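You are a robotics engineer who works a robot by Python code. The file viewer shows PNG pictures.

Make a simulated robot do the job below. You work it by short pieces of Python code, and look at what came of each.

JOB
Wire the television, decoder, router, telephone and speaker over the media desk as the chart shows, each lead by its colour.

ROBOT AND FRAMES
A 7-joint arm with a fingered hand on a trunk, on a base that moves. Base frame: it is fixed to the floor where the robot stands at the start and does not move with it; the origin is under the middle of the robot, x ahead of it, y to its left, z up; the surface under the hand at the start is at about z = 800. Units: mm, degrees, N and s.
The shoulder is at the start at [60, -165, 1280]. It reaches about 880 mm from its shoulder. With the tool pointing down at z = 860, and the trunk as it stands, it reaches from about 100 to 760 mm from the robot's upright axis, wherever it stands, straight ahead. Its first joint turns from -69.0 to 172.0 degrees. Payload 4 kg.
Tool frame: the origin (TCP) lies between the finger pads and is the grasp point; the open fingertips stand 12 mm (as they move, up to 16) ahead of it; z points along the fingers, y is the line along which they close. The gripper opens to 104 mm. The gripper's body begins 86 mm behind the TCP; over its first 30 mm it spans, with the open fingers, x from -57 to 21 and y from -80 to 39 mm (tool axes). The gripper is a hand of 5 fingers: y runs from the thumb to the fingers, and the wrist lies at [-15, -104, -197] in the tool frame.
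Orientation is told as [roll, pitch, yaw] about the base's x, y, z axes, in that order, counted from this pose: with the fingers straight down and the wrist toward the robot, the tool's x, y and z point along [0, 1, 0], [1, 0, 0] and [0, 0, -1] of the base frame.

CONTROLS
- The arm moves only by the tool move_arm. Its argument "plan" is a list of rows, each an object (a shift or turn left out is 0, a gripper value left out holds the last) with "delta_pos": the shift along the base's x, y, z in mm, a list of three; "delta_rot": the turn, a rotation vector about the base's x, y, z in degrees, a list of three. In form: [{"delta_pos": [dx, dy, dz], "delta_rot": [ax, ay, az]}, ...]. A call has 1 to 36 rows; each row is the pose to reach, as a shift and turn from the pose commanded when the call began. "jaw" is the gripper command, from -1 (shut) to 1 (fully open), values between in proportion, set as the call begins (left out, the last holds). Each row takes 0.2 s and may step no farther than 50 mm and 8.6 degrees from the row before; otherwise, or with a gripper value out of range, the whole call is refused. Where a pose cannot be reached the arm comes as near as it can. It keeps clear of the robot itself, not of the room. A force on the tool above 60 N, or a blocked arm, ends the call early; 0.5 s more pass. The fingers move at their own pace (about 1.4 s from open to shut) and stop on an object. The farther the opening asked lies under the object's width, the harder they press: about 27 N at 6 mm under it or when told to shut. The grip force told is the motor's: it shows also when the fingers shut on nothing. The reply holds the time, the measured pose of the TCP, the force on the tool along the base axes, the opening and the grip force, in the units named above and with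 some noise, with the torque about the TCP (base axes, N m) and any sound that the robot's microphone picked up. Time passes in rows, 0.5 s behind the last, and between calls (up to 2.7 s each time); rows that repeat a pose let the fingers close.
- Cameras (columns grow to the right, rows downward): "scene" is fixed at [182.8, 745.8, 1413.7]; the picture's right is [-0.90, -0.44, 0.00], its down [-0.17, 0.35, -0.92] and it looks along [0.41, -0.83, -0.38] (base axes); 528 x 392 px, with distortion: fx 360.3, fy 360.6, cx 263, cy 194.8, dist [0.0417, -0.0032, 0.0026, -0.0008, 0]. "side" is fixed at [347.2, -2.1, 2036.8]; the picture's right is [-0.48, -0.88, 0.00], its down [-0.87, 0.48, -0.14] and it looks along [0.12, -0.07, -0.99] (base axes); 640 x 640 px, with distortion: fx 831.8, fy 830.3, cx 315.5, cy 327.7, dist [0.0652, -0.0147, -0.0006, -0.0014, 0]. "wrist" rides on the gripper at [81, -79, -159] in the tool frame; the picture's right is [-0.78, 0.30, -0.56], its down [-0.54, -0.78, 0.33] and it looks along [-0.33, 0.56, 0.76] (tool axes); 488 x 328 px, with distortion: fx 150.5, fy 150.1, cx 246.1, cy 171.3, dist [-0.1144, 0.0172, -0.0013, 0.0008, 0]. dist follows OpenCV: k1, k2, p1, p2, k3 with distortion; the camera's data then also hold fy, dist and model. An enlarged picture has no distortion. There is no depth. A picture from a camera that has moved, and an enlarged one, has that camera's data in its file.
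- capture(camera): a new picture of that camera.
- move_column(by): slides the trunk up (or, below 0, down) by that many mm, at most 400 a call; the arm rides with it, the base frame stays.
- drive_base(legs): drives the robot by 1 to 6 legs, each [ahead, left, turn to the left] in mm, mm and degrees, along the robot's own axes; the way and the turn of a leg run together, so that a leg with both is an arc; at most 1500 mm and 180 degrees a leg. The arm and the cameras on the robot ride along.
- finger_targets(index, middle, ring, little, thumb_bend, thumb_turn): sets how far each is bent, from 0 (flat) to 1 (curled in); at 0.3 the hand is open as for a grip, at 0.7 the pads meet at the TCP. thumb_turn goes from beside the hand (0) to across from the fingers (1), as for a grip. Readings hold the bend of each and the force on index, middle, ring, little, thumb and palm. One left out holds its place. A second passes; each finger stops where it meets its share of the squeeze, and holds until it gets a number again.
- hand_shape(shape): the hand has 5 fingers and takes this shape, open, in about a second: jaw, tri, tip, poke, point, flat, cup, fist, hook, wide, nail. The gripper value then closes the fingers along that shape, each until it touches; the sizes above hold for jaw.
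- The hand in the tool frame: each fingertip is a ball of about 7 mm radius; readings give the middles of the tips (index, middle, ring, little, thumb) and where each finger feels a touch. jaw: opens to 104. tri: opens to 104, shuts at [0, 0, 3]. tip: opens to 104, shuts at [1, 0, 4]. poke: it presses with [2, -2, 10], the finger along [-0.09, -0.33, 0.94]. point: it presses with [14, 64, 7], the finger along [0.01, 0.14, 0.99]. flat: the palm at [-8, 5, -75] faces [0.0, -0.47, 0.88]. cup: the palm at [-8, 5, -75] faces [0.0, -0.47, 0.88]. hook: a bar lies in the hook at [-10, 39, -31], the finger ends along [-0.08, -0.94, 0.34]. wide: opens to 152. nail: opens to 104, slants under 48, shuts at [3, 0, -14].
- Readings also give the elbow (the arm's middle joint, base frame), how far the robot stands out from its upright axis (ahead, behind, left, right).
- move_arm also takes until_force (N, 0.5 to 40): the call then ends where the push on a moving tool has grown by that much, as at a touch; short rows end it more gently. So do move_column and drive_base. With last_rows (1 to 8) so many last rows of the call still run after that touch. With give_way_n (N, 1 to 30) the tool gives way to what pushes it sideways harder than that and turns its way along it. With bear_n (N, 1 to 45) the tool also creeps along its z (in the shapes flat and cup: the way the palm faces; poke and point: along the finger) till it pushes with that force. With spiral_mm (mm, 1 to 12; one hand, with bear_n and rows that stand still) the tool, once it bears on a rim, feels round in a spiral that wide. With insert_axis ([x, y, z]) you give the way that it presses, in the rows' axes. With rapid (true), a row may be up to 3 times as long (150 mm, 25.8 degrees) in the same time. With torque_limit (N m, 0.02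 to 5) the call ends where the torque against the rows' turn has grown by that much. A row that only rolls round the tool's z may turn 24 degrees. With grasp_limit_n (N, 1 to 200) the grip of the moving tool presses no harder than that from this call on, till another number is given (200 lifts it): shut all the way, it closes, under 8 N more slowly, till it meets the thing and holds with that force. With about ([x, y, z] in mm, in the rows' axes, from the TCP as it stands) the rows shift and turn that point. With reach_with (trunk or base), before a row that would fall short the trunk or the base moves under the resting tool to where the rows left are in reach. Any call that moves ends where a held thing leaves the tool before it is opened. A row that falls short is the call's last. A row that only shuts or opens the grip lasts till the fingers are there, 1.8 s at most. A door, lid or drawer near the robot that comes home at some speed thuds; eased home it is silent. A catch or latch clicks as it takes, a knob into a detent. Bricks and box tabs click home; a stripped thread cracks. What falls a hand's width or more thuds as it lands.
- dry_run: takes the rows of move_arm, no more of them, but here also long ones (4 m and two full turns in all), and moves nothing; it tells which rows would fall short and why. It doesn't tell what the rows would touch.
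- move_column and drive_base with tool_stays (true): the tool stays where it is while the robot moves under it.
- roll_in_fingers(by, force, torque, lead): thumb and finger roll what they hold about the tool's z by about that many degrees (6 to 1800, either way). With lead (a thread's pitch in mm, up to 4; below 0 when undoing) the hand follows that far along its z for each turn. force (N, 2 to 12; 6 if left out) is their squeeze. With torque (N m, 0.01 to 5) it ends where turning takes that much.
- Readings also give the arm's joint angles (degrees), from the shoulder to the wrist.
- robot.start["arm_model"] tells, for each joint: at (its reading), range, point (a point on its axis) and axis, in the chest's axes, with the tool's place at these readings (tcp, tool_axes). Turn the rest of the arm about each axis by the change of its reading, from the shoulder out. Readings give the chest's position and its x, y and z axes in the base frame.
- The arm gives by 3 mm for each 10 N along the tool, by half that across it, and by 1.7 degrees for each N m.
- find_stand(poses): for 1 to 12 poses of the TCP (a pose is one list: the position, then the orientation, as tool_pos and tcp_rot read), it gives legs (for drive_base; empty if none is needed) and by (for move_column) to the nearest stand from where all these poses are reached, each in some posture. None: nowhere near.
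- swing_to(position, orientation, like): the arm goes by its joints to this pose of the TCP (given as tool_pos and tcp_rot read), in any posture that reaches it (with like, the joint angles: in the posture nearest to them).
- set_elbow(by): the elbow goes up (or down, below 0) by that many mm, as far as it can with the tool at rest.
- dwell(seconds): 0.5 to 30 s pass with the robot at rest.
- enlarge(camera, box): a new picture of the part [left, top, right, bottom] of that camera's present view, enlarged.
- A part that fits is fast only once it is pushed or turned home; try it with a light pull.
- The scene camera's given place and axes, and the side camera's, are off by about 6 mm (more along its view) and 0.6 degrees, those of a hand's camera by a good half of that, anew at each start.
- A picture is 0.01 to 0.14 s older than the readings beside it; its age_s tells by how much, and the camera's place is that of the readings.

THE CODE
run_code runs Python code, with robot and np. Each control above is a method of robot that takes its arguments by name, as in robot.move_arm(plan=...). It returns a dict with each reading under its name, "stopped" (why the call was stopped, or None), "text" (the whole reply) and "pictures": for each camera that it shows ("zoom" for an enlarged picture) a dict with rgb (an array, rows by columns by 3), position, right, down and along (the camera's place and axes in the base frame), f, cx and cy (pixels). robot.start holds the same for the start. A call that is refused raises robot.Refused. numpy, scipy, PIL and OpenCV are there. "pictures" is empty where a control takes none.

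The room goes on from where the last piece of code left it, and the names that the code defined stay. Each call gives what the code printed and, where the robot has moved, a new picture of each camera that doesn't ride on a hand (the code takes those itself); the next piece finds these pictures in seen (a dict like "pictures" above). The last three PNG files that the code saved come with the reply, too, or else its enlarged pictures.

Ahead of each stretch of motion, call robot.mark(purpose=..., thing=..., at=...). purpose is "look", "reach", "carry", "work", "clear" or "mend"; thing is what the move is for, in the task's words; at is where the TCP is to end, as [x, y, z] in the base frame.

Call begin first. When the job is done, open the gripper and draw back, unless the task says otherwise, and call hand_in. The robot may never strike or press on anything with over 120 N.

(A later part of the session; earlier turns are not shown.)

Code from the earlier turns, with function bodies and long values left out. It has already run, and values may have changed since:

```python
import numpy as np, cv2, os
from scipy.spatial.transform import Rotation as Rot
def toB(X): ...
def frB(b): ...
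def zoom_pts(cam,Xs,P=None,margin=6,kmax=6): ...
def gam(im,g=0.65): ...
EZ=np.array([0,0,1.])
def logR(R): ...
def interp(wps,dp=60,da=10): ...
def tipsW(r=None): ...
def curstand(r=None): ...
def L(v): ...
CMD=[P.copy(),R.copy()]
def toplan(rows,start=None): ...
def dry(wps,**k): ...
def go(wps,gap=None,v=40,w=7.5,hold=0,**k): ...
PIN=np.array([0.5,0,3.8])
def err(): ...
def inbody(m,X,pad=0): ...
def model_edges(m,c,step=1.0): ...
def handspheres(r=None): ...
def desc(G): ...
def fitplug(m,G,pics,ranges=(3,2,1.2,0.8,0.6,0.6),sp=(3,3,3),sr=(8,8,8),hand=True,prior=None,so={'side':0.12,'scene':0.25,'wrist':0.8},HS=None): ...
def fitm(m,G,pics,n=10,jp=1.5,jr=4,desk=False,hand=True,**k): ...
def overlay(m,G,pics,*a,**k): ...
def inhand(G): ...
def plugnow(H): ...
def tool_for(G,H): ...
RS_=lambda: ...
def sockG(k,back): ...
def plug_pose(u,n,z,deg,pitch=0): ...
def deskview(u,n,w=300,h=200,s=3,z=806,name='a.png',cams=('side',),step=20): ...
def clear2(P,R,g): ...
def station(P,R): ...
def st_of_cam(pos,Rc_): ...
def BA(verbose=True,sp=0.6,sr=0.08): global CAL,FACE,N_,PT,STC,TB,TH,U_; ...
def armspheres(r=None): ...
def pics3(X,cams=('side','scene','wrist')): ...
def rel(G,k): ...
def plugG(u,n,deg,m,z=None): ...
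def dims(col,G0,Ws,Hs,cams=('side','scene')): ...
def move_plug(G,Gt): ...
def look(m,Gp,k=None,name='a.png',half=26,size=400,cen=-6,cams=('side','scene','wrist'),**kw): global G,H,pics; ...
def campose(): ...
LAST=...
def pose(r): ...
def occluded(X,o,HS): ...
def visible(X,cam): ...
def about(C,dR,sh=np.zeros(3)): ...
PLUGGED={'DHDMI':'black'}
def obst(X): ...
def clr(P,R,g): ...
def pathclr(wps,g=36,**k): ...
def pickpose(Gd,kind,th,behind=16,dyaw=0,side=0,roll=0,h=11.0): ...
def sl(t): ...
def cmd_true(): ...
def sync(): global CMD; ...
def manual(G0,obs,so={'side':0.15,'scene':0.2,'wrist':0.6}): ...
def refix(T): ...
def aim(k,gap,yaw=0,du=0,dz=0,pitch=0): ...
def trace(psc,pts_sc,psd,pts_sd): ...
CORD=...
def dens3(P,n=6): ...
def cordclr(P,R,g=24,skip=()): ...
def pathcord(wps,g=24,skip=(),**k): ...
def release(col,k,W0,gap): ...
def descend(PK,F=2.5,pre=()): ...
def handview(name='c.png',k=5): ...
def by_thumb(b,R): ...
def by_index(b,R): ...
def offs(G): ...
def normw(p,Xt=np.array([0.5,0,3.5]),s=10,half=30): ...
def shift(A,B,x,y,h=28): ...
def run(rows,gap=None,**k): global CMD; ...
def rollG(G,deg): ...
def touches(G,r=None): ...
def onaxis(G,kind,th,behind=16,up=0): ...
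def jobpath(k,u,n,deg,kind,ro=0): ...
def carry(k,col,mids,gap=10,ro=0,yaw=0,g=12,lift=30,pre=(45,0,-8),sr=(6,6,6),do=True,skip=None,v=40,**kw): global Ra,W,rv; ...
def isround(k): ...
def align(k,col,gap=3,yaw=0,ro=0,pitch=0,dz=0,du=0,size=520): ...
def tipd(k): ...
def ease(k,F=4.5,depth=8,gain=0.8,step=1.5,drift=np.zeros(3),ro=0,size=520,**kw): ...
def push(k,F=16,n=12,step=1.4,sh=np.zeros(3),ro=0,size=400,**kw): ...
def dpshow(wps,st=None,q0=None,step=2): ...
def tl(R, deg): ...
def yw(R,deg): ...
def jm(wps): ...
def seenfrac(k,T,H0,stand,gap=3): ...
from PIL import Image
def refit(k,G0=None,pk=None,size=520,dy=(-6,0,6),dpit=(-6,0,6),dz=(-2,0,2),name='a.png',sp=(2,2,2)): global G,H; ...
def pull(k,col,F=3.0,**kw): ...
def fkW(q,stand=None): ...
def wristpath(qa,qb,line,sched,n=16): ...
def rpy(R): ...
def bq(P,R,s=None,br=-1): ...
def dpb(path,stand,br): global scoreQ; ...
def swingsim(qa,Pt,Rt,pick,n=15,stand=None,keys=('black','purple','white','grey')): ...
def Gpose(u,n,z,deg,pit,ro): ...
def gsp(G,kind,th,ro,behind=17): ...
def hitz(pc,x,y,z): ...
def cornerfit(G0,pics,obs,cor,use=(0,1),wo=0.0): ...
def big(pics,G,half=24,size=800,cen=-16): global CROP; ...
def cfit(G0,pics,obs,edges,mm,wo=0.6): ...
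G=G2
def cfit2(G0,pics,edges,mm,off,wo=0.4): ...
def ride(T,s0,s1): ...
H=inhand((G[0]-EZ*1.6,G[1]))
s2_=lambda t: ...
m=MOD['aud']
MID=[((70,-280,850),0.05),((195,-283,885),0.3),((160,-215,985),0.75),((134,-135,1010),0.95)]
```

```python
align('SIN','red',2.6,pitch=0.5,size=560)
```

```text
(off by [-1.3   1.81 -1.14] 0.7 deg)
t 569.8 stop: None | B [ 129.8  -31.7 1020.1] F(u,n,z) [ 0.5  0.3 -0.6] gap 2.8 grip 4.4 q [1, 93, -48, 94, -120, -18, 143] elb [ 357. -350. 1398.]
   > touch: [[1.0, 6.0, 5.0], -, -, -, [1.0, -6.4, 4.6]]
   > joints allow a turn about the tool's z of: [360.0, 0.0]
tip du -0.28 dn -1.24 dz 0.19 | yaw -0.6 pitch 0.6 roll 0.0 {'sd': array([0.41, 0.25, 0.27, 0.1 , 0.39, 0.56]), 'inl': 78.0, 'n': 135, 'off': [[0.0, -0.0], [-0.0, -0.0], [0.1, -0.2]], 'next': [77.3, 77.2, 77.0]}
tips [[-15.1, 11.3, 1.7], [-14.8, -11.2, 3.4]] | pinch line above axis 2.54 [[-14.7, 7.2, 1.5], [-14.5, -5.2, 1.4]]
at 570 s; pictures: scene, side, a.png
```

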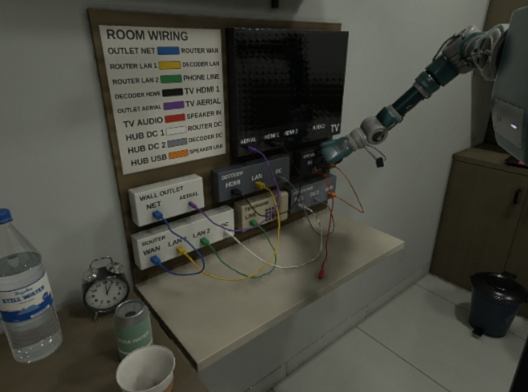

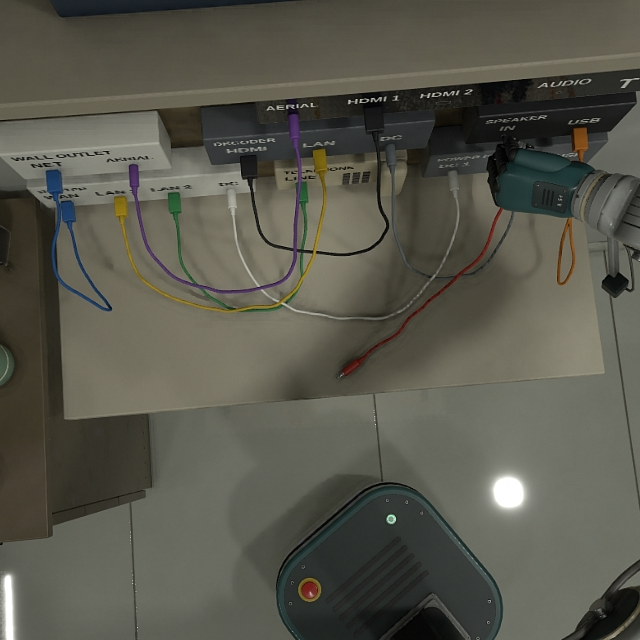

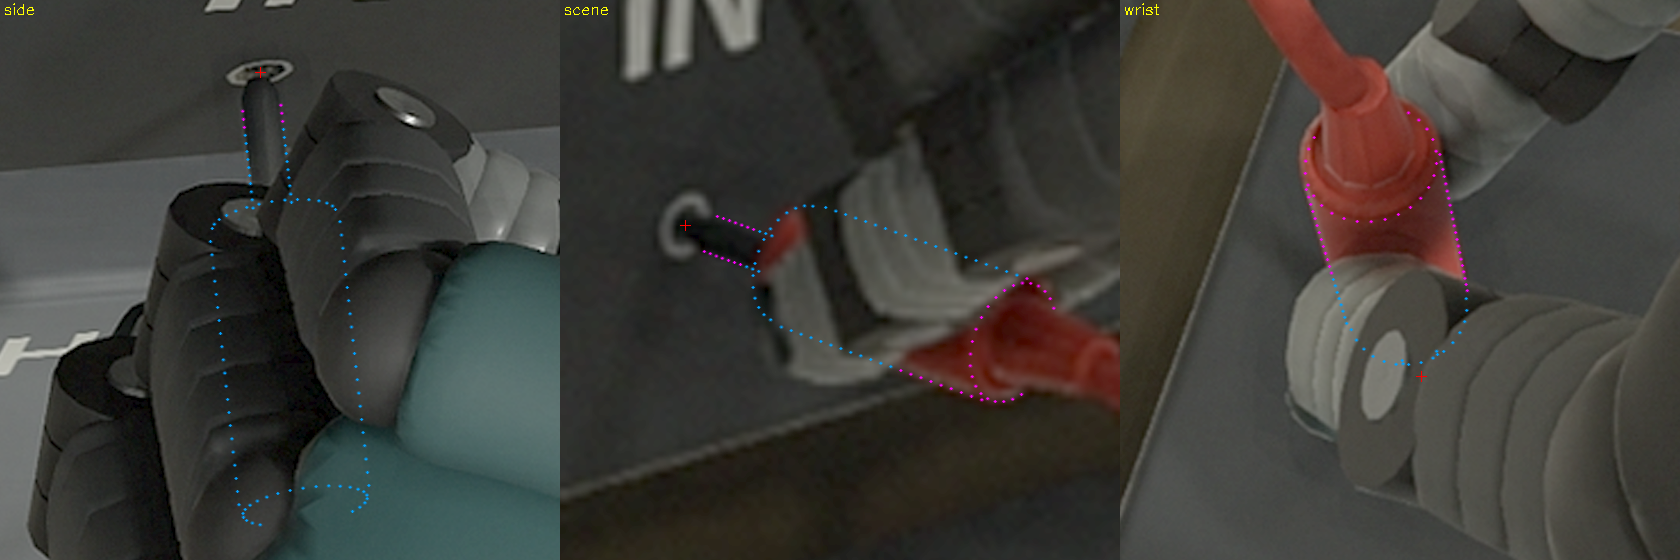

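```python
ease('SIN',F=4,depth=8.5,step=1.2,size=560,jaw=-1,grasp_limit_n=10)
```

```text
(resynced, off by 3.2 mm 0.6 deg)
t 573.2 stop: stopped in row 8: the force on the tool changed by as much as was asked; the commanded pose now lies on the row's line, as far along as the tool got | B [ 131.4  -25.1 1019. ] F(u,n,z) [ 0.3  0.8 -0.5] gap 2.4 grip 10.4 q [0, 92, -47, 93, -125, -17, 148] elb [ 356. -352. 1395.]
   > touch: [[2.2, 6.0, 5.1], -, -, -, [0.6, -5.9, 4.2]]
   > joints allow a turn about the tool's z of: [360.0, 0.0]
   > stopped in row 8: the force on the tool changed by as much as was asked; the commanded pose now lies on the row's line, as far along as the tool got
[10.6, 0.0, 0.0, 0.0, 10.1, 0.0]
tip du 0.12 dn 5.92 dz 0.24 | yaw 1.1 pitch 1.9 roll 0.1 {'sd': array([0.4 , 0.47, 0.29, 0.1 , 0.43, 0.74]), 'inl': 68.8, 'n': 116, 'off': [[0.0, 0.0], [-0.0, 0.0], [0.2, -0.0]], 'next': [67.9, 67.8, 67.6]}
tips [[-15.8, 9.1, 1.7], [-16.2, -10.6, 2.5]] | pinch line above axis 2.08 [[-15.8, 6.8, 0.1], [-15.2, -5.1, 1.5]]
at 573 s; pictures: scene, side, a.png
```

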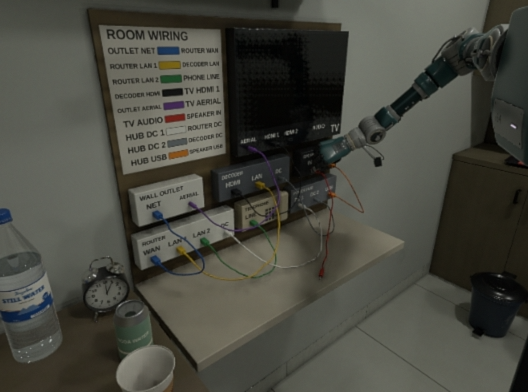

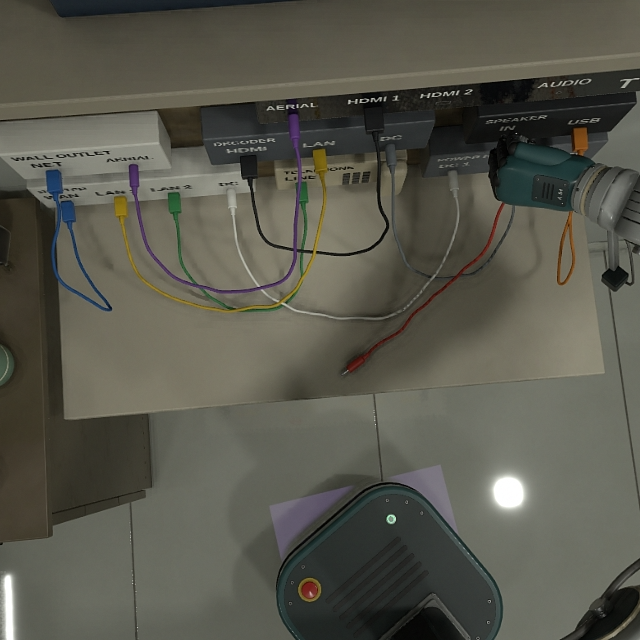

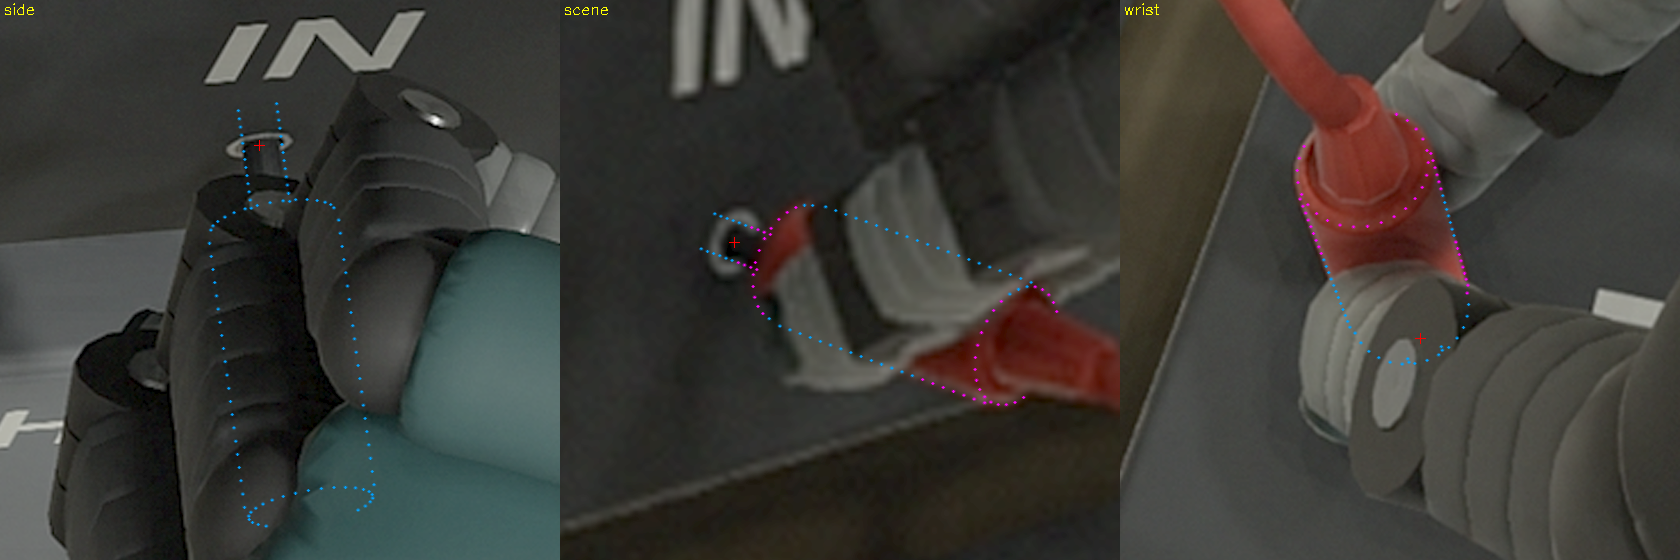

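```python
ok=push('SIN',F=15,n=8,step=2.1,sh=-EZ*0.4-U_*0.4,jaw=-1,grasp_limit_n=18,size=480)
if ok:
    r=pull('SIN','red')
    look(m,aim('SIN',-m['l']+0.2),'SIN','b.png',sr=(0.1,3,3),sp=(2.5,0.8,0.8),size=420)
```

```text
(resynced, off by 10.2 mm 1.1 deg)
t 575.5 stop: stopped in row 8: the force on the tool changed by as much as was asked; the commanded pose now lies on the row's line, as far along as the tool got | B [ 130.1  -18.4 1020.9] F(u,n,z) [ 2.1 -5.4  2.3] gap 3.1 grip 18.5 q [0, 91, -45, 90, -135, -17, 157] elb [ 357. -351. 1386.]
   > touch: [[2.1, 4.7, 4.6], -, -, -, [2.0, -7.1, 4.2]]
   > joints allow a turn about the tool's z of: [360.0, 0.0]
   > stopped in row 8: the force on the tool changed by as much as was asked; the commanded pose now lies on the row's line, as far along as the tool got
[18.8, 0.0, 0.0, 0.0, 20.3, 0.0]
tip du -0.68 dn 10.81 dz 1.14 | yaw -0.0 pitch 3.1 roll 0.4 {'sd': array([0.43, 0.59, 0.45, 0.1 , 0.95, 1.25]), 'inl': 50.7, 'n': 100, 'off': [[0.0, 0.0], [-0.0, -0.0], [-0.6, -0.1]], 'next': [48.6, 48.5, 47.7]}
tips [[-12.7, 9.9, 2.5], [-14.8, -9.3, 3.4]] | pinch line above axis 2.98 [[-14.5, 5.5, 1.9], [-14.2, -6.3, 2.0]]
at 576 s; pictures: scene, side, a.png
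```

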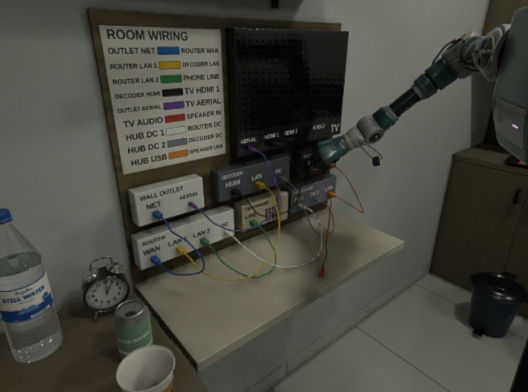

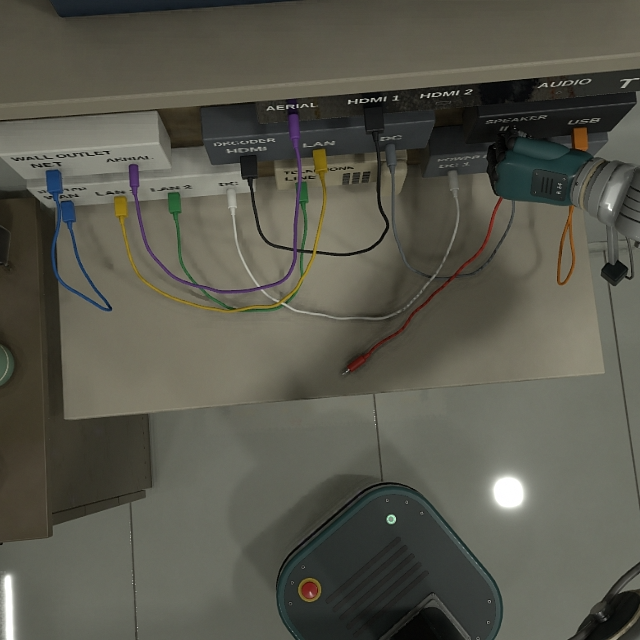

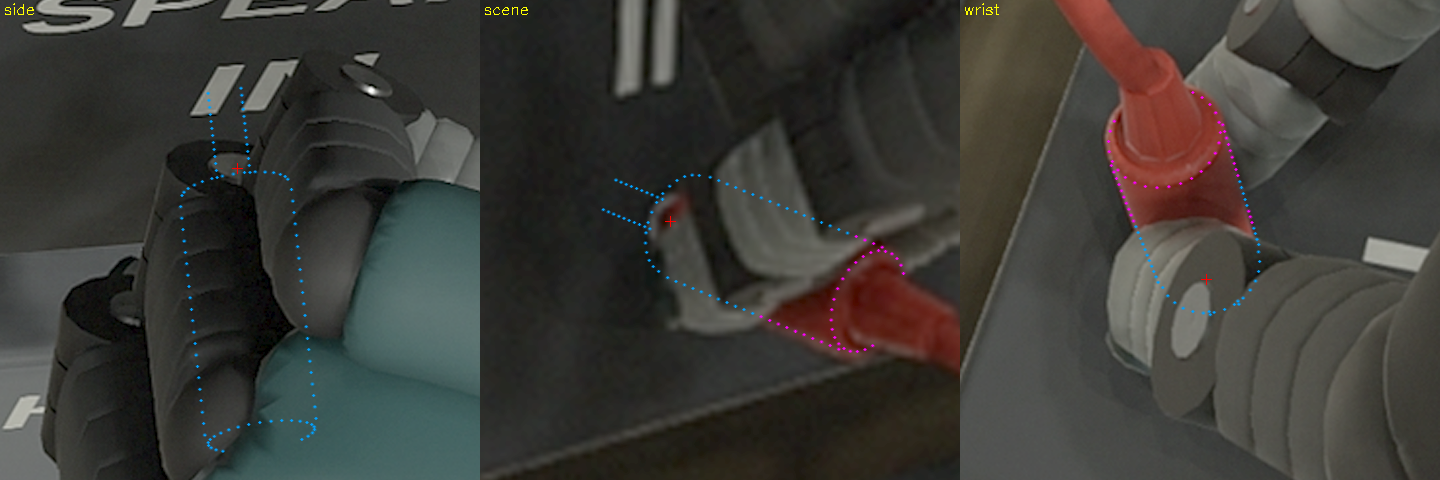

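```python
print(toB(CMD[0]),toB(pose(LAST)[0]))
ok=push('SIN',F=16,n=8,step=1.7,sh=EZ*0.5+U_*0.6,jaw=-1,grasp_limit_n=24,size=480)
if ok:
    r=pull('SIN','red')
    look(m,aim('SIN',-m['l']+0.2),'SIN','b.png',sr=(0.1,3,3),sp=(2.5,0.8,0.8),size=420)
```

```text
[ 130.95  -18.44 1020.69] [ 130.11  -18.44 1020.9 ]
   (off by [-0.27 -8.82  2.01] 0.8 deg)
t 577.5 stop: None | B [ 131.3  -13.7 1023.2] F(u,n,z) [  2.3 -18.9   7.2] gap 2.5 grip 24.2 q [2, 89, -44, 88, -145, -16, 166] elb [ 357. -351. 1379.]
   > touch: [[3.0, 5.7, 5.7], -, -, -, [3.8, -5.2, 5.0]]
   > joints allow a turn about the tool's z of: [0.0, 0.0]
   > heard: snap
[23.3, 0.0, 0.1, 0.1, 26.5, 0.0]
tip du 0.14 dn 13.29 dz -0.44 | yaw -0.3 pitch 0.9 roll 0.0 {'sd': array([0.45, 0.53, 0.37, 0.1 , 0.81, 1.14]), 'inl': 59.4, 'n': 107, 'off': [[0.0, 0.0], [-0.0, -0.0], [-0.3, 0.0]], 'next': [59.3, 59.0, 58.7]}
tips [[-12.2, 8.3, 5.2], [-14.0, -9.9, 4.5]] | pinch line above axis 4.89 [[-12.0, 6.0, 3.4], [-12.6, -4.9, 3.0]]
   (off by [-1.96  3.9   3.3 ] 0.2 deg)
t 579.5 stop: None | B [ 129.4  -15.4 1025.9] F(u,n,z) [-0.   0.8  5.8] gap 1.3 grip 16.1 q [1, 91, -45, 91, -132, -17, 154] elb [ 357. -347. 1390.]
   > joints allow a turn about the tool's z of: [360.0, 0.0]
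tip du -0.50 dn 12.31 dz 0.45 | yaw -0.4 pitch 4.0 roll 0.0 {'sd': array([0.4 , 0.35, 0.28, 0.1 , 0.44, 0.52]), 'inl': 93.0, 'n': 147, 'off': [[0.0, 0.0], [-0.0, 0.0], [0.0, -0.1]], 'next': [92.4, 92.1, 91.5]}
at 580 s; pictures: scene, side, a.png, b.png
```

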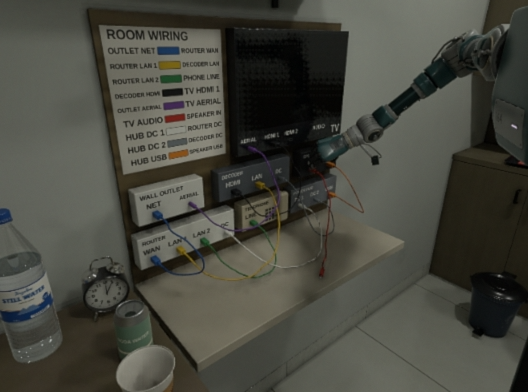

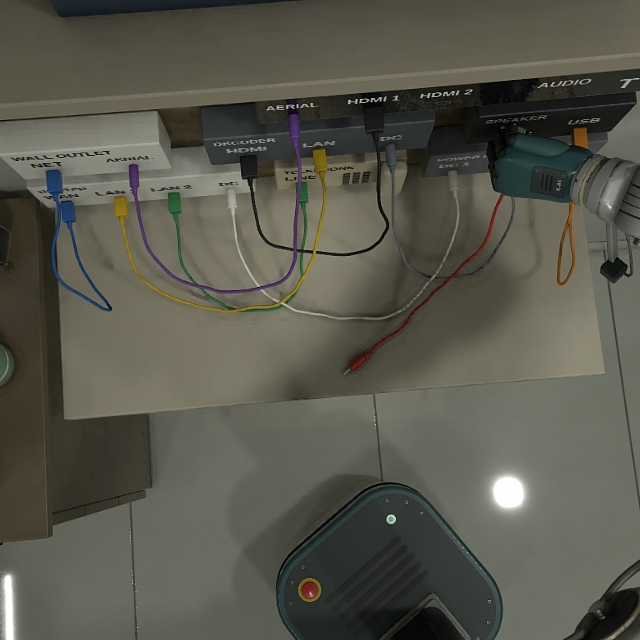

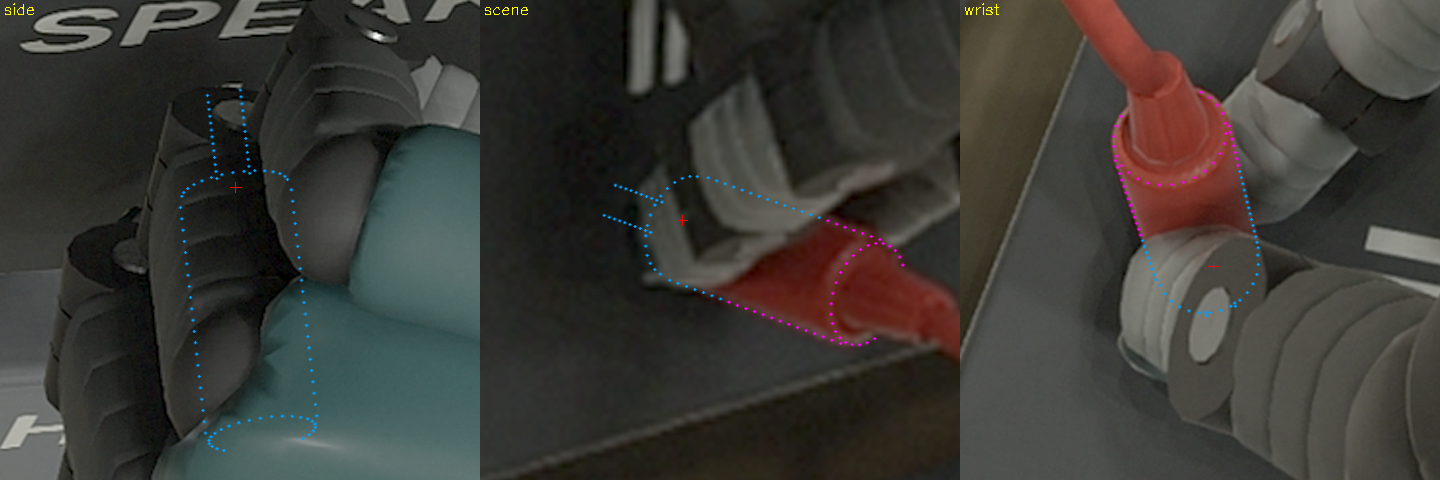

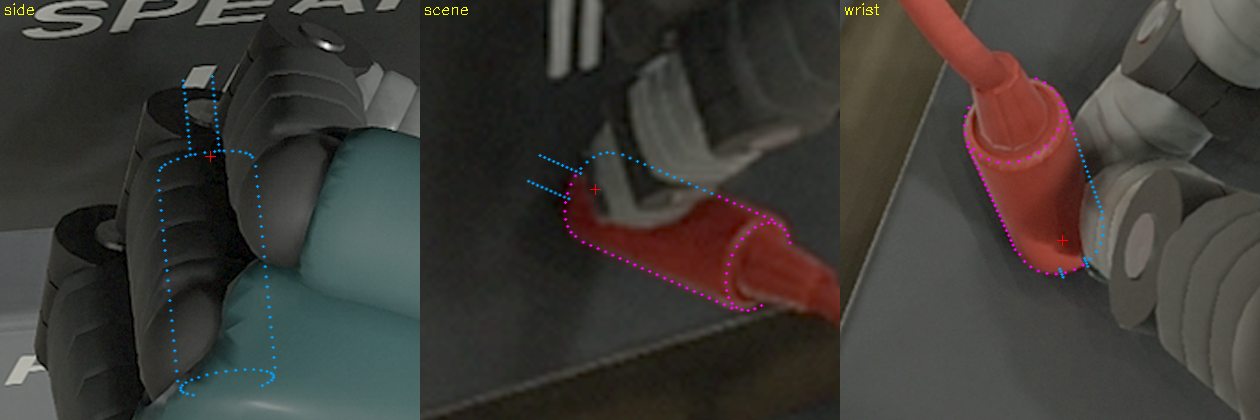

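```python
Gs=aim('SIN',-12.8); P,R=CMD; Pm=pose(LAST)[0]
Pt=Gs[0]-N_*16.5-R@PIN
print(toB(Pt),toB(P),toB(Pm))
robot.mark(purpose='work',thing='red plug in SPEAKER IN, light pull',at=L(Pt))
r=run([(P+EZ*3,R),(P+EZ*3,R),((P+Pt)/2+EZ*1,R),(Pt,R),(Pt,R)],gap=20)
look(m,Gs,'SIN','a.png',sr=(0.1,3,3),sp=(2.5,0.8,0.8),size=420); print(offs(G))
```

```text
[ 131.53  -19.19 1017.66] [ 131.36  -19.26 1022.6 ] [ 129.41  -15.36 1025.9 ]
   (off by [-0.6   1.87  0.04] 0.4 deg)
t 581.6 stop: None | B [ 130.9  -17.3 1017.7] F(u,n,z) [-0.2 -0.8 -0.9] gap 20.5 grip 0.0 q [0, 90, -45, 90, -132, -16, 154] elb [ 355. -352. 1386.]
   > joints allow a turn about the tool's z of: [360.0, 0.0]
tip du -0.07 dn 12.26 dz 0.09 | yaw 1.7 pitch 1.3 roll -0.0 {'sd': array([0.51, 0.43, 0.31, 0.1 , 0.51, 0.79]), 'inl': 75.4, 'n': 122, 'off': [[0.0, 0.0], [-0.0, 0.0], [-0.0, 0.1]], 'next': [74.6, 74.4, 73.9]}
tips [[-14.2, 18.2, 1.8], [-14.0, -16.2, 0.9]] | pinch line above axis 1.32
at 582 s; pictures: scene, side, a.png
```

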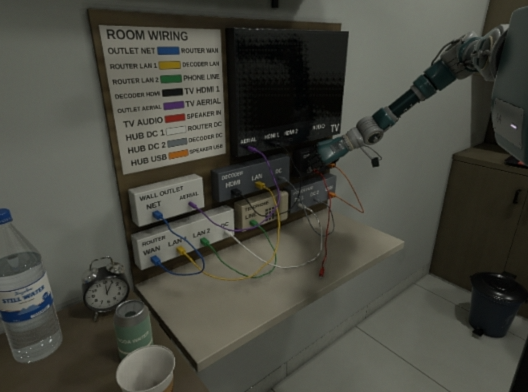

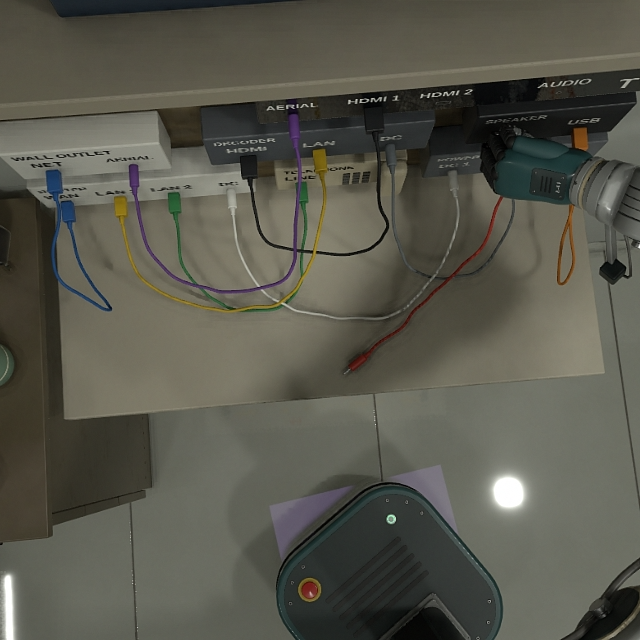

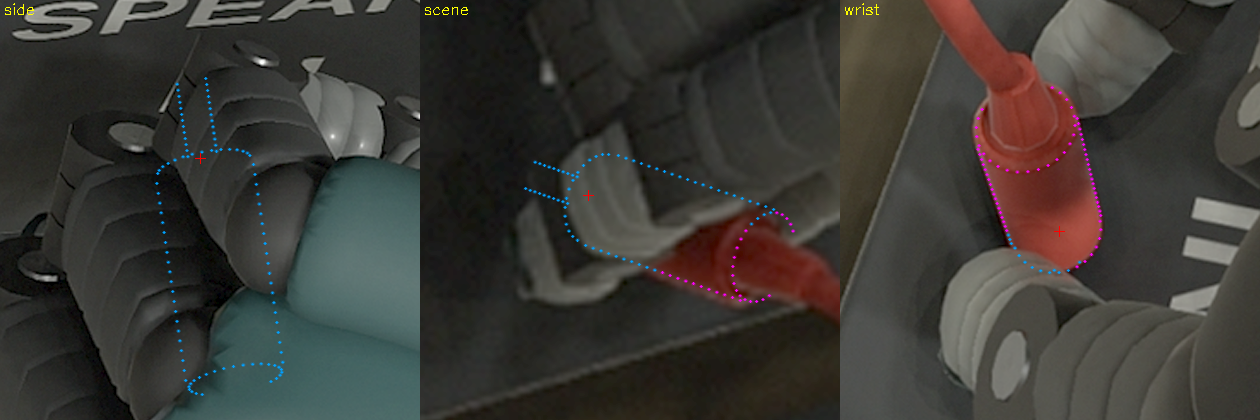

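```python
P,R=CMD; P1=P-EZ*1.3+U_*0.5+N_*0.5
r=run([(P1,R)]*3,gap=0,grasp_limit_n=14); print(r['finger forces'])
Pm=pose(LAST)[0]
r=run([(P1-N_*1.2*i,R) for i in range(1,5)],until_force=4.5)
look(m,Gs,'SIN','a.png',sr=(0.1,3,3),sp=(2.5,0.8,0.8),size=420); print(offs(G),touches(G))
```

```text
(off by [ 0.28  3.18 -0.26] 0.4 deg)
t 582.7 stop: None | B [ 132.3  -15.5 1016.1] F(u,n,z) [-0.9 -0.  -0.2] gap 7.1 grip 14.1 q [0, 90, -45, 90, -134, -17, 155] elb [ 356. -349. 1383.]
   > mean force: [-0.08, 0.73, 0.38]
   > touch: [[-0.2, 5.9, 3.6], -, -, -, [0.4, -5.7, 2.5]]
   > joints allow a turn about the tool's z of: [360.0, 0.0]
[10.8, 0.0, 0.1, 0.0, 9.7, 0.1]
   (resynced, off by 6.8 mm 0.4 deg)
t 583.9 stop: stopped in row 3: the force on the tool changed by as much as was asked; the commanded pose now lies on the row's line, as far along as the tool got | B [ 131.8  -16.7 1017.2] F(u,n,z) [-1.   3.   0.5] gap 5.9 grip 14.3 q [0, 90, -45, 90, -132, -17, 154] elb [ 355. -349. 1384.]
   > touch: [[-0.2, 6.6, 3.5], -, -, -, [-0.9, -6.3, 2.9]]
   > joints allow a turn about the tool's z of: [360.0, 0.0]
   > stopped in row 3: the force on the tool changed by as much as was asked; the commanded pose now lies on the row's line, as far along as the tool got
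tip du -0.08 dn 12.86 dz 0.56 | yaw 0.7 pitch 1.5 roll -0.0 {'sd': array([0.4 , 0.5 , 0.35, 0.1 , 0.61, 1.08]), 'inl': 67.4, 'n': 109, 'off': [[0.0, 0.0], [-0.0, -0.0], [-0.0, -0.0]], 'next': [67.1, 60.4, 59.6]}
tips [[-14.8, 10.1, -0.5], [-13.7, -11.0, -0.2]] | pinch line above axis -0.35 [[-14.0, 6.6, 0.6], [-13.7, -6.3, 1.1]]
at 584 s; pictures: scene, side, a.png
```

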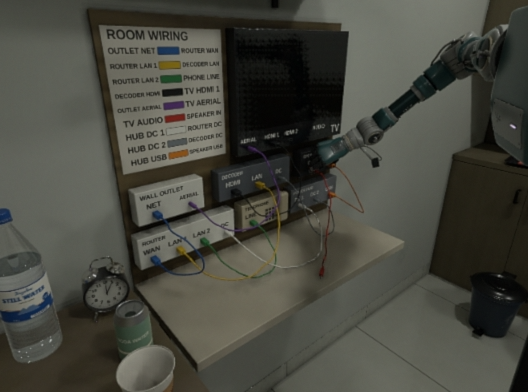

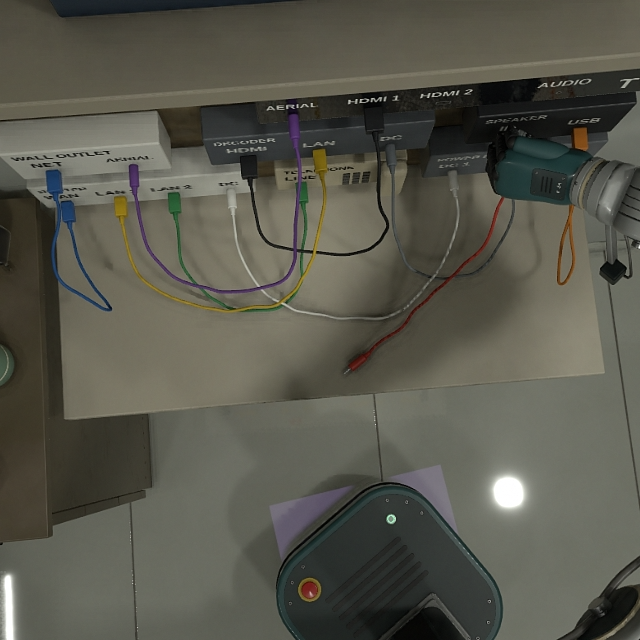

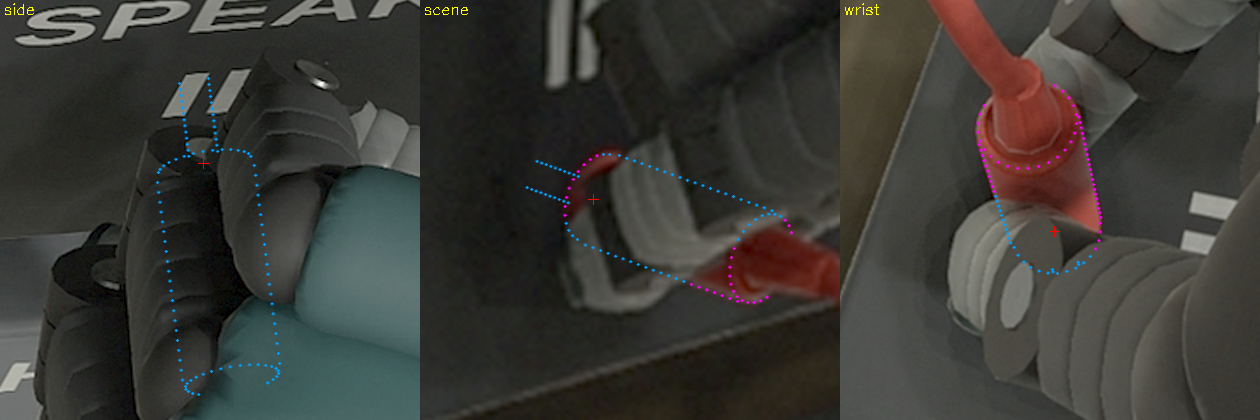

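```python
PLUGGED['SIN']='red'
P,R=CMD
W0=[(P+EZ*12-N_*9,R),(P+EZ*28-N_*45,R),(P+EZ*35-N_*115-U_*5,R)]
if dry(W0,v=14):
    r=release('red','SIN',W0,22)
    look(m,aim('SIN',-12.8),'SIN','b.png',sr=(0.1,3,3),sp=(2.5,0.8,0.8),size=360)
    deskview(10,-190,300,220,3,name='a.png',cams=('side','scene'),step=20)
```

```text
11 rows: every row is in reach
   (off by [ 0.51  3.61 -1.76] 0.4 deg)
t 588.5 stop: None | B [ 127.5 -130.1 1049.6] F(u,n,z) [-0.3 -0.3 -0.1] gap 23.3 grip 0.1 q [4, 106, -64, 115, -87, -30, 110] elb [ 355. -364. 1471.]
   > joints allow a turn about the tool's z of: [240.0, -170.0]
tip du -0.03 dn 12.46 dz 0.20 | yaw -0.2 pitch -1.0 roll 0.0 {'sd': array([0.2 , 0.18, 0.24, 0.1 , 0.32, 0.33]), 'inl': 215.3, 'n': 294, 'off': [[0.0, 0.0], [-0.1, 0.0], [0.3, 0.0]], 'next': [214.2, 213.5, 213.2]}
at 588 s; pictures: scene, side, b.png, a.png
```

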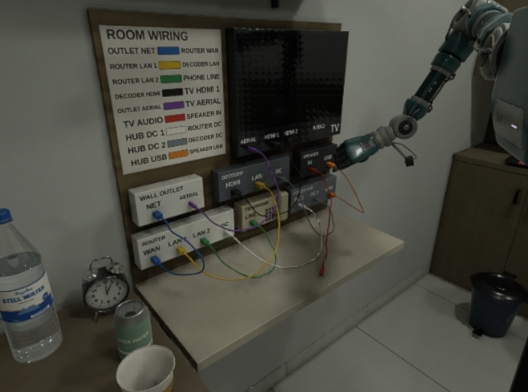

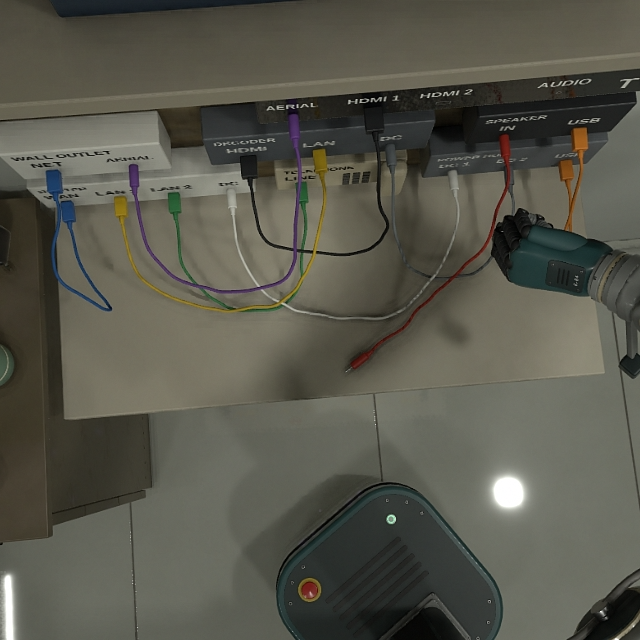

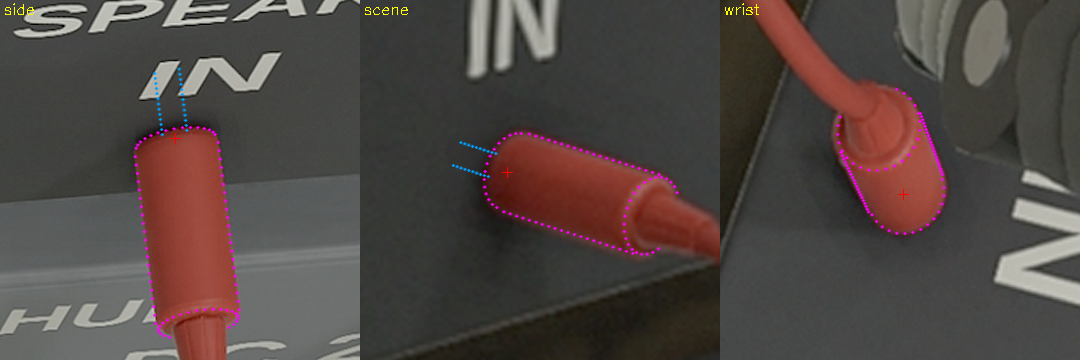

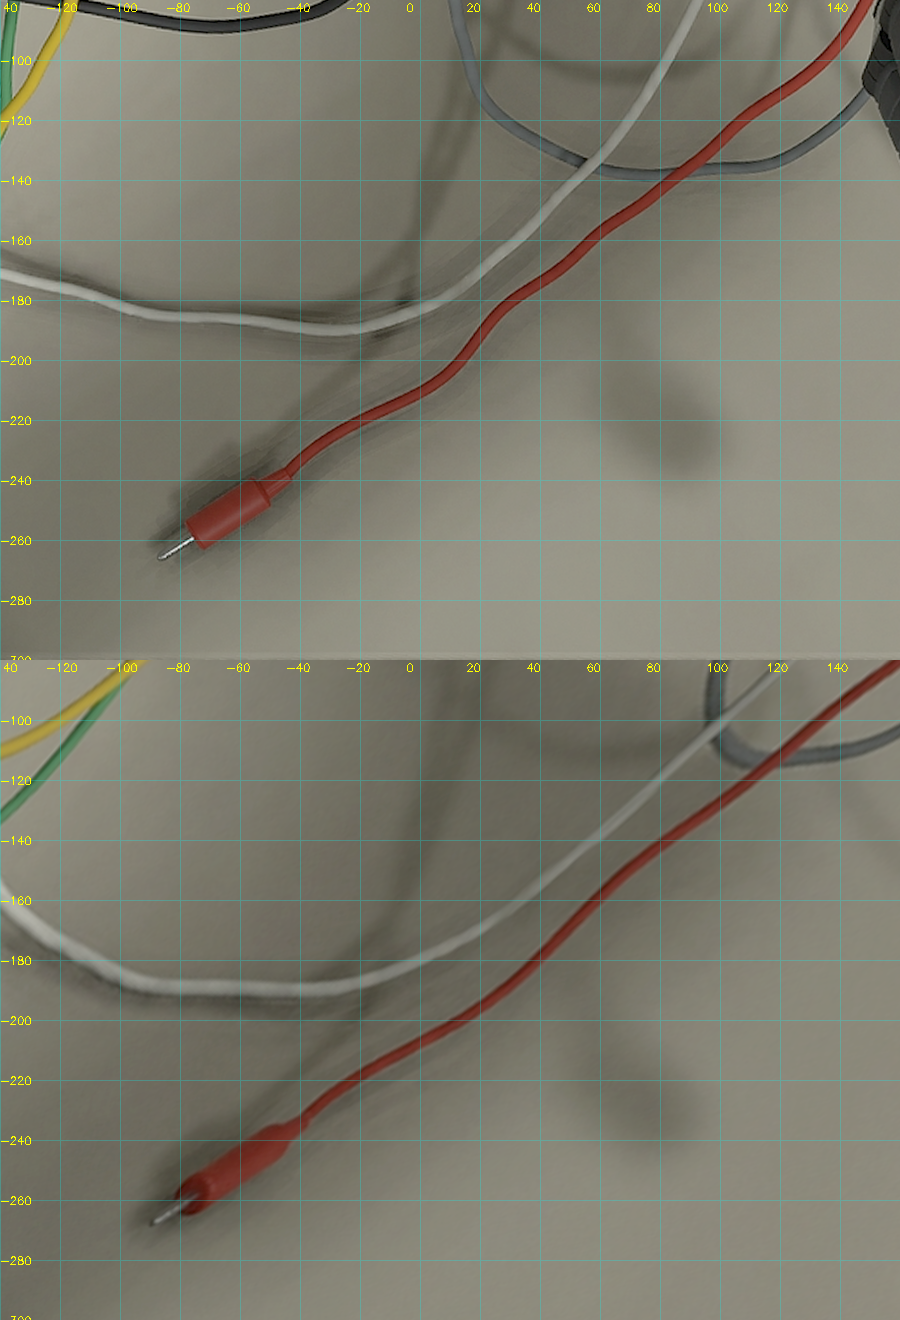

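```python
res=[]; pics=pics3(frB([-64,-251,808]),('side','scene'))
for pit in (0,-6,-12,-18):
    Gp=Gpose(-64.5,-251.3,806+14*np.sin(np.radians(-pit)),121,pit,0)
    G1,info=fitm(m,Gp,pics,n=4,jp=1,jr=2,sr=(0.1,6,4),sp=(2,2,2),so={'side':0.15,'scene':0.2}); res.append((info['inl'],G1)); print(desc(G1),info['inl'],info['n'])
res.sort(key=lambda t:-t[0]); GrL=res[0][1]; overlay(m,GrL,pics,'a.png',half=30,size=600,cen=-10)
Xs=[frB([-90,-270,800]),frB([150,-20,1020]),frB([150,-200,850])]
pa=zoom_pts('scene',Xs); pb=zoom_pts('side',Xs); Image.fromarray(gam(pa['rgb'])).save('b.png'); Image.fromarray(gam(pb['rgb'])).save('c.png')
```

```text
centre [ -64.3 -251.3  807.3] front [ -76.1 -258.9  806.5] dir 122.9 pitch -3.5 roll 0.1 174.5 273
centre [ -64.3 -251.3  807.3] front [ -76.1 -258.9  806.4] dir 122.9 pitch -3.8 roll 0.2 174.9 273
centre [ -64.3 -251.3  807.4] front [ -76.1 -258.9  806.4] dir 122.8 pitch -3.9 roll 0.3 174.2 273
centre [ -64.1 -251.3  808.5] front [ -75.7 -258.4  805.6] dir 121.6 pitch -12.0 roll 0.2 152.4 264
at 588 s; pictures: a.png, b.png, c.png
```

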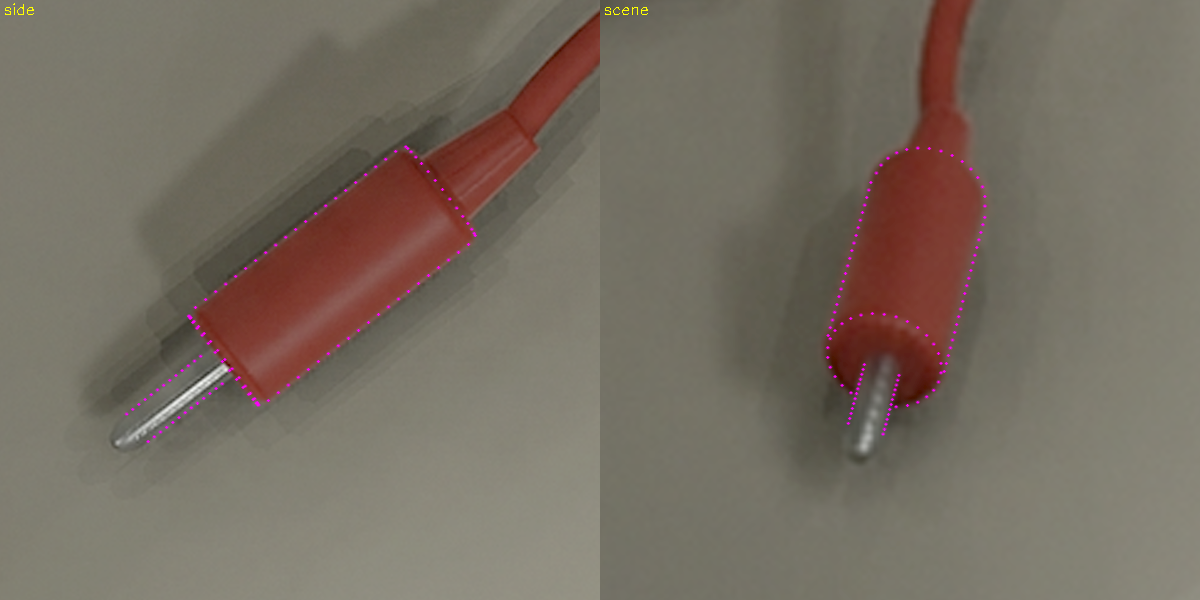

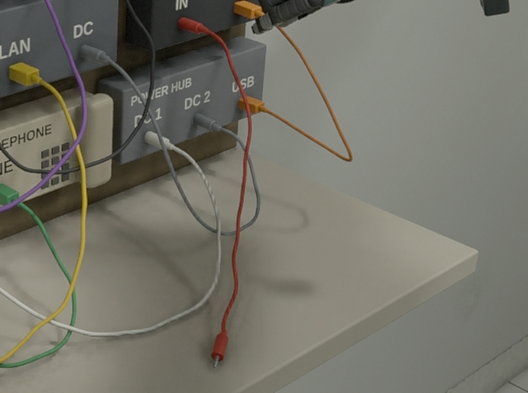

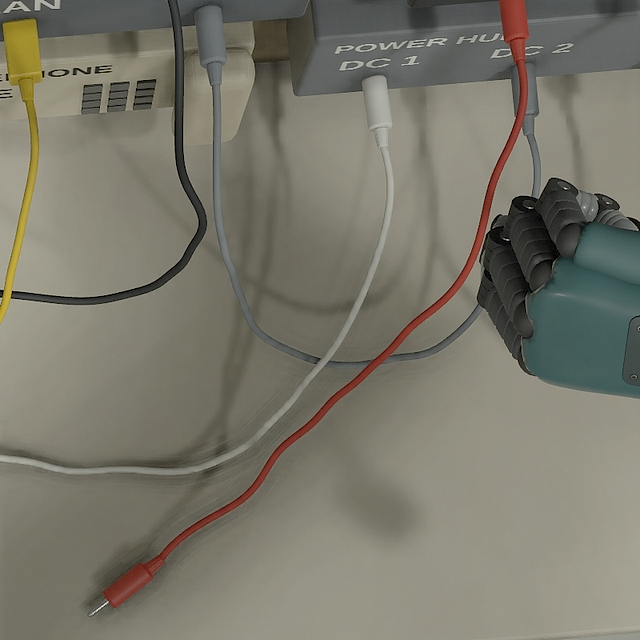

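```python
pts=trace(pa,[(225,322),(236,298),(236,255),(245,195),(248,130),(243,75),(226,42)],pb,[(165,555),(200,523),(250,492),(285,442),(350,388),(410,328),(468,270),(492,190),(522,110),(520,65)])
print(pts.round()); CORD['red']=np.vstack([pts,[131,-40,1015]])
for dy in (0,8,15):
    PK=pickpose(GrL,'A',56,behind=18,roll=1,h=9,dyaw=dy); print(dy,bq(*PK),cordclr(*PK,21),clr(*PK,21))
PK=pickpose(GrL,'A',56,behind=18,roll=1,h=9,dyaw=8)
Ra=CMD[1]; rv=logR(PK[1]@Ra.T); print(np.degrees(rv),np.degrees(np.linalg.norm(rv)))
Wb=[(frB([118,-225,1025]),sl(0.25)),(frB([20,-272,925]),sl(0.7)),(frB([-55,-256,856]),sl(0.97)),(PK[0]+EZ*18,PK[1])]
print(min(pathclr(Wb,g=22)),{k:min(v) for k,v in pathcord(Wb,g=22).items()})
H0=(PK[1].T@(GrL[0]-PK[0]),PK[1].T@GrL[1]); T2=tool_for(aim('AUDIO',-20),H0); T1=tool_for(aim('AUDIO',45),H0)
rv2=logR(T2[1]@PK[1].T); s2_=lambda t: Rot.from_rotvec(rv2*t).as_matrix()@PK[1]
Wc=[(PK[0]+EZ*20,PK[1]),(frB([-35,-258,885]),s2_(0.25)),(frB([55,-222,1020]),s2_(0.6)),(frB([148,-150,1120]),s2_(0.9)),T1,T2]
pp=interp([tuple(CMD)]+Wb+[PK]+Wc,70,12)[1:]; print(len(pp),robot.dry_run(plan=toplan(pp))['text'].split('\n')[0]); print(bq(*T1),bq(*T2),seenfrac('AUDIO',tool_for(aim('AUDIO',3),H0),H0,curstand()),clr(*tool_for(aim('AUDIO',-13),H0),6))
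```

```text
[[ -43. -238.  818.]
 [   8. -207.  809.]
 [  16. -197.  850.]
 [  75. -152.  879.]
 [ 115. -119.  930.]
 [ 111. -110.  990.]
 [ 127.  -70. 1012.]]
0 (60, [23, 60, -82, 84, 71, 10, 34]) {'black': (102, 12), 'purple': (175, 9), 'blue': (296, 1), 'grey': (32, 12), 'white': (16, 7), 'green': (99, 0), 'yellow': (107, 9), 'orange': (104, 13), 'red': (2, 6)} (143.5, 12, 11.8)
8 (64, [21, 59, -76, 80, 8, 11, 90]) {'black': (97, 12), 'purple': (170, 9), 'blue': (291, 0), 'grey': (23, 12), 'white': (14, 7), 'green': (96, 0), 'yellow': (101, 9), 'orange': (95, 13), 'red': (5, 6)} (136.9, 12, 11.8)
15 (68, [24, 58, -78, 76, -10, 17, 104]) {'black': (93, 12), 'purple': (165, 9), 'blue': (287, 0), 'grey': (18, 12), 'white': (13, 7), 'green': (94, 3), 'yellow': (95, 9), 'orange': (90, 13), 'red': (7, 4)} (133.4, 12, 11.8)
[ 60.14  58.58 -41.7 ] 93.74093767525328
88.1 {'black': 72, 'purple': 148, 'blue': 287, 'grey': 24, 'white': 31, 'green': 98, 'yellow': 93, 'orange': 91, 'red': 17}
26 every row is in reach
(17, [7, 12, 31, 123, -28, -97, 86]) (23, [16, 15, 30, 109, -30, -92, 86]) [[-16, -15, 0], [8, 0, 2]] (7.0, 2, 99.0)
at 588 s; pictures: scene, side
```

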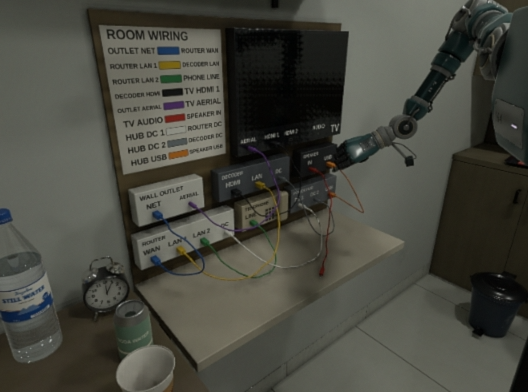

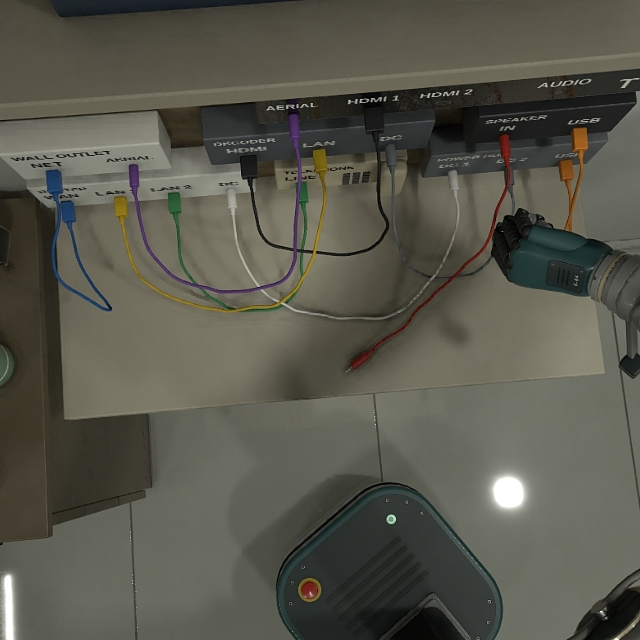

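```python
if dry(Wb):
    robot.mark(purpose='reach',thing='red plug (left end)',at=L(PK[0]))
    r=go(Wb,gap=20)
    look(m,GrL,None,'a.png',sr=(0.1,3,3),sp=(2,2,1),cen=-10,size=450); print(offs(G)); print(toB(tipsW()[[0,4]]).round(1))
    print(robot.dry_run(plan=toplan(interp([tuple(CMD),PK]+Wc,60,10)[1:]))['text'].split('\n')[0])
```

```text
15 rows: every row is in reach
   (off by [-1.67 -1.08 -0.07] 0.1 deg)
t 592.0 stop: None | B [ -60.8 -248.5  829.8] F(u,n,z) [-0.4  0.4  0.6] gap 21.0 grip 0.1 q [11, 60, -61, 85, -33, 9, 127] elb [ 294. -354. 1217.]
   > joints allow a turn about the tool's z of: [210.0, -360.0]
centre [ -64.2 -251.1  807.1] front [ -75.9 -258.7  806.3] dir 123.2 pitch -3.3 roll 0.2 {'sd': array([0.17, 0.13, 0.35, 0.1 , 0.73, 0.23]), 'inl': 239.4, 'n': 372, 'off': [[-0.1, 0.1], [0.0, -0.1], [0.6, 0.4]], 'next': [239.3, 239.1, 238.4]}
tips [[-14.6, -16.7, 18.3], [-20.2, 17.1, 20.2]] | pinch line above axis 19.19
[[ -73.8 -237.3  825.4]
 [ -50.7 -262.6  827.6]]
every row is in reach
at 592 s; pictures: scene, side, a.png
```

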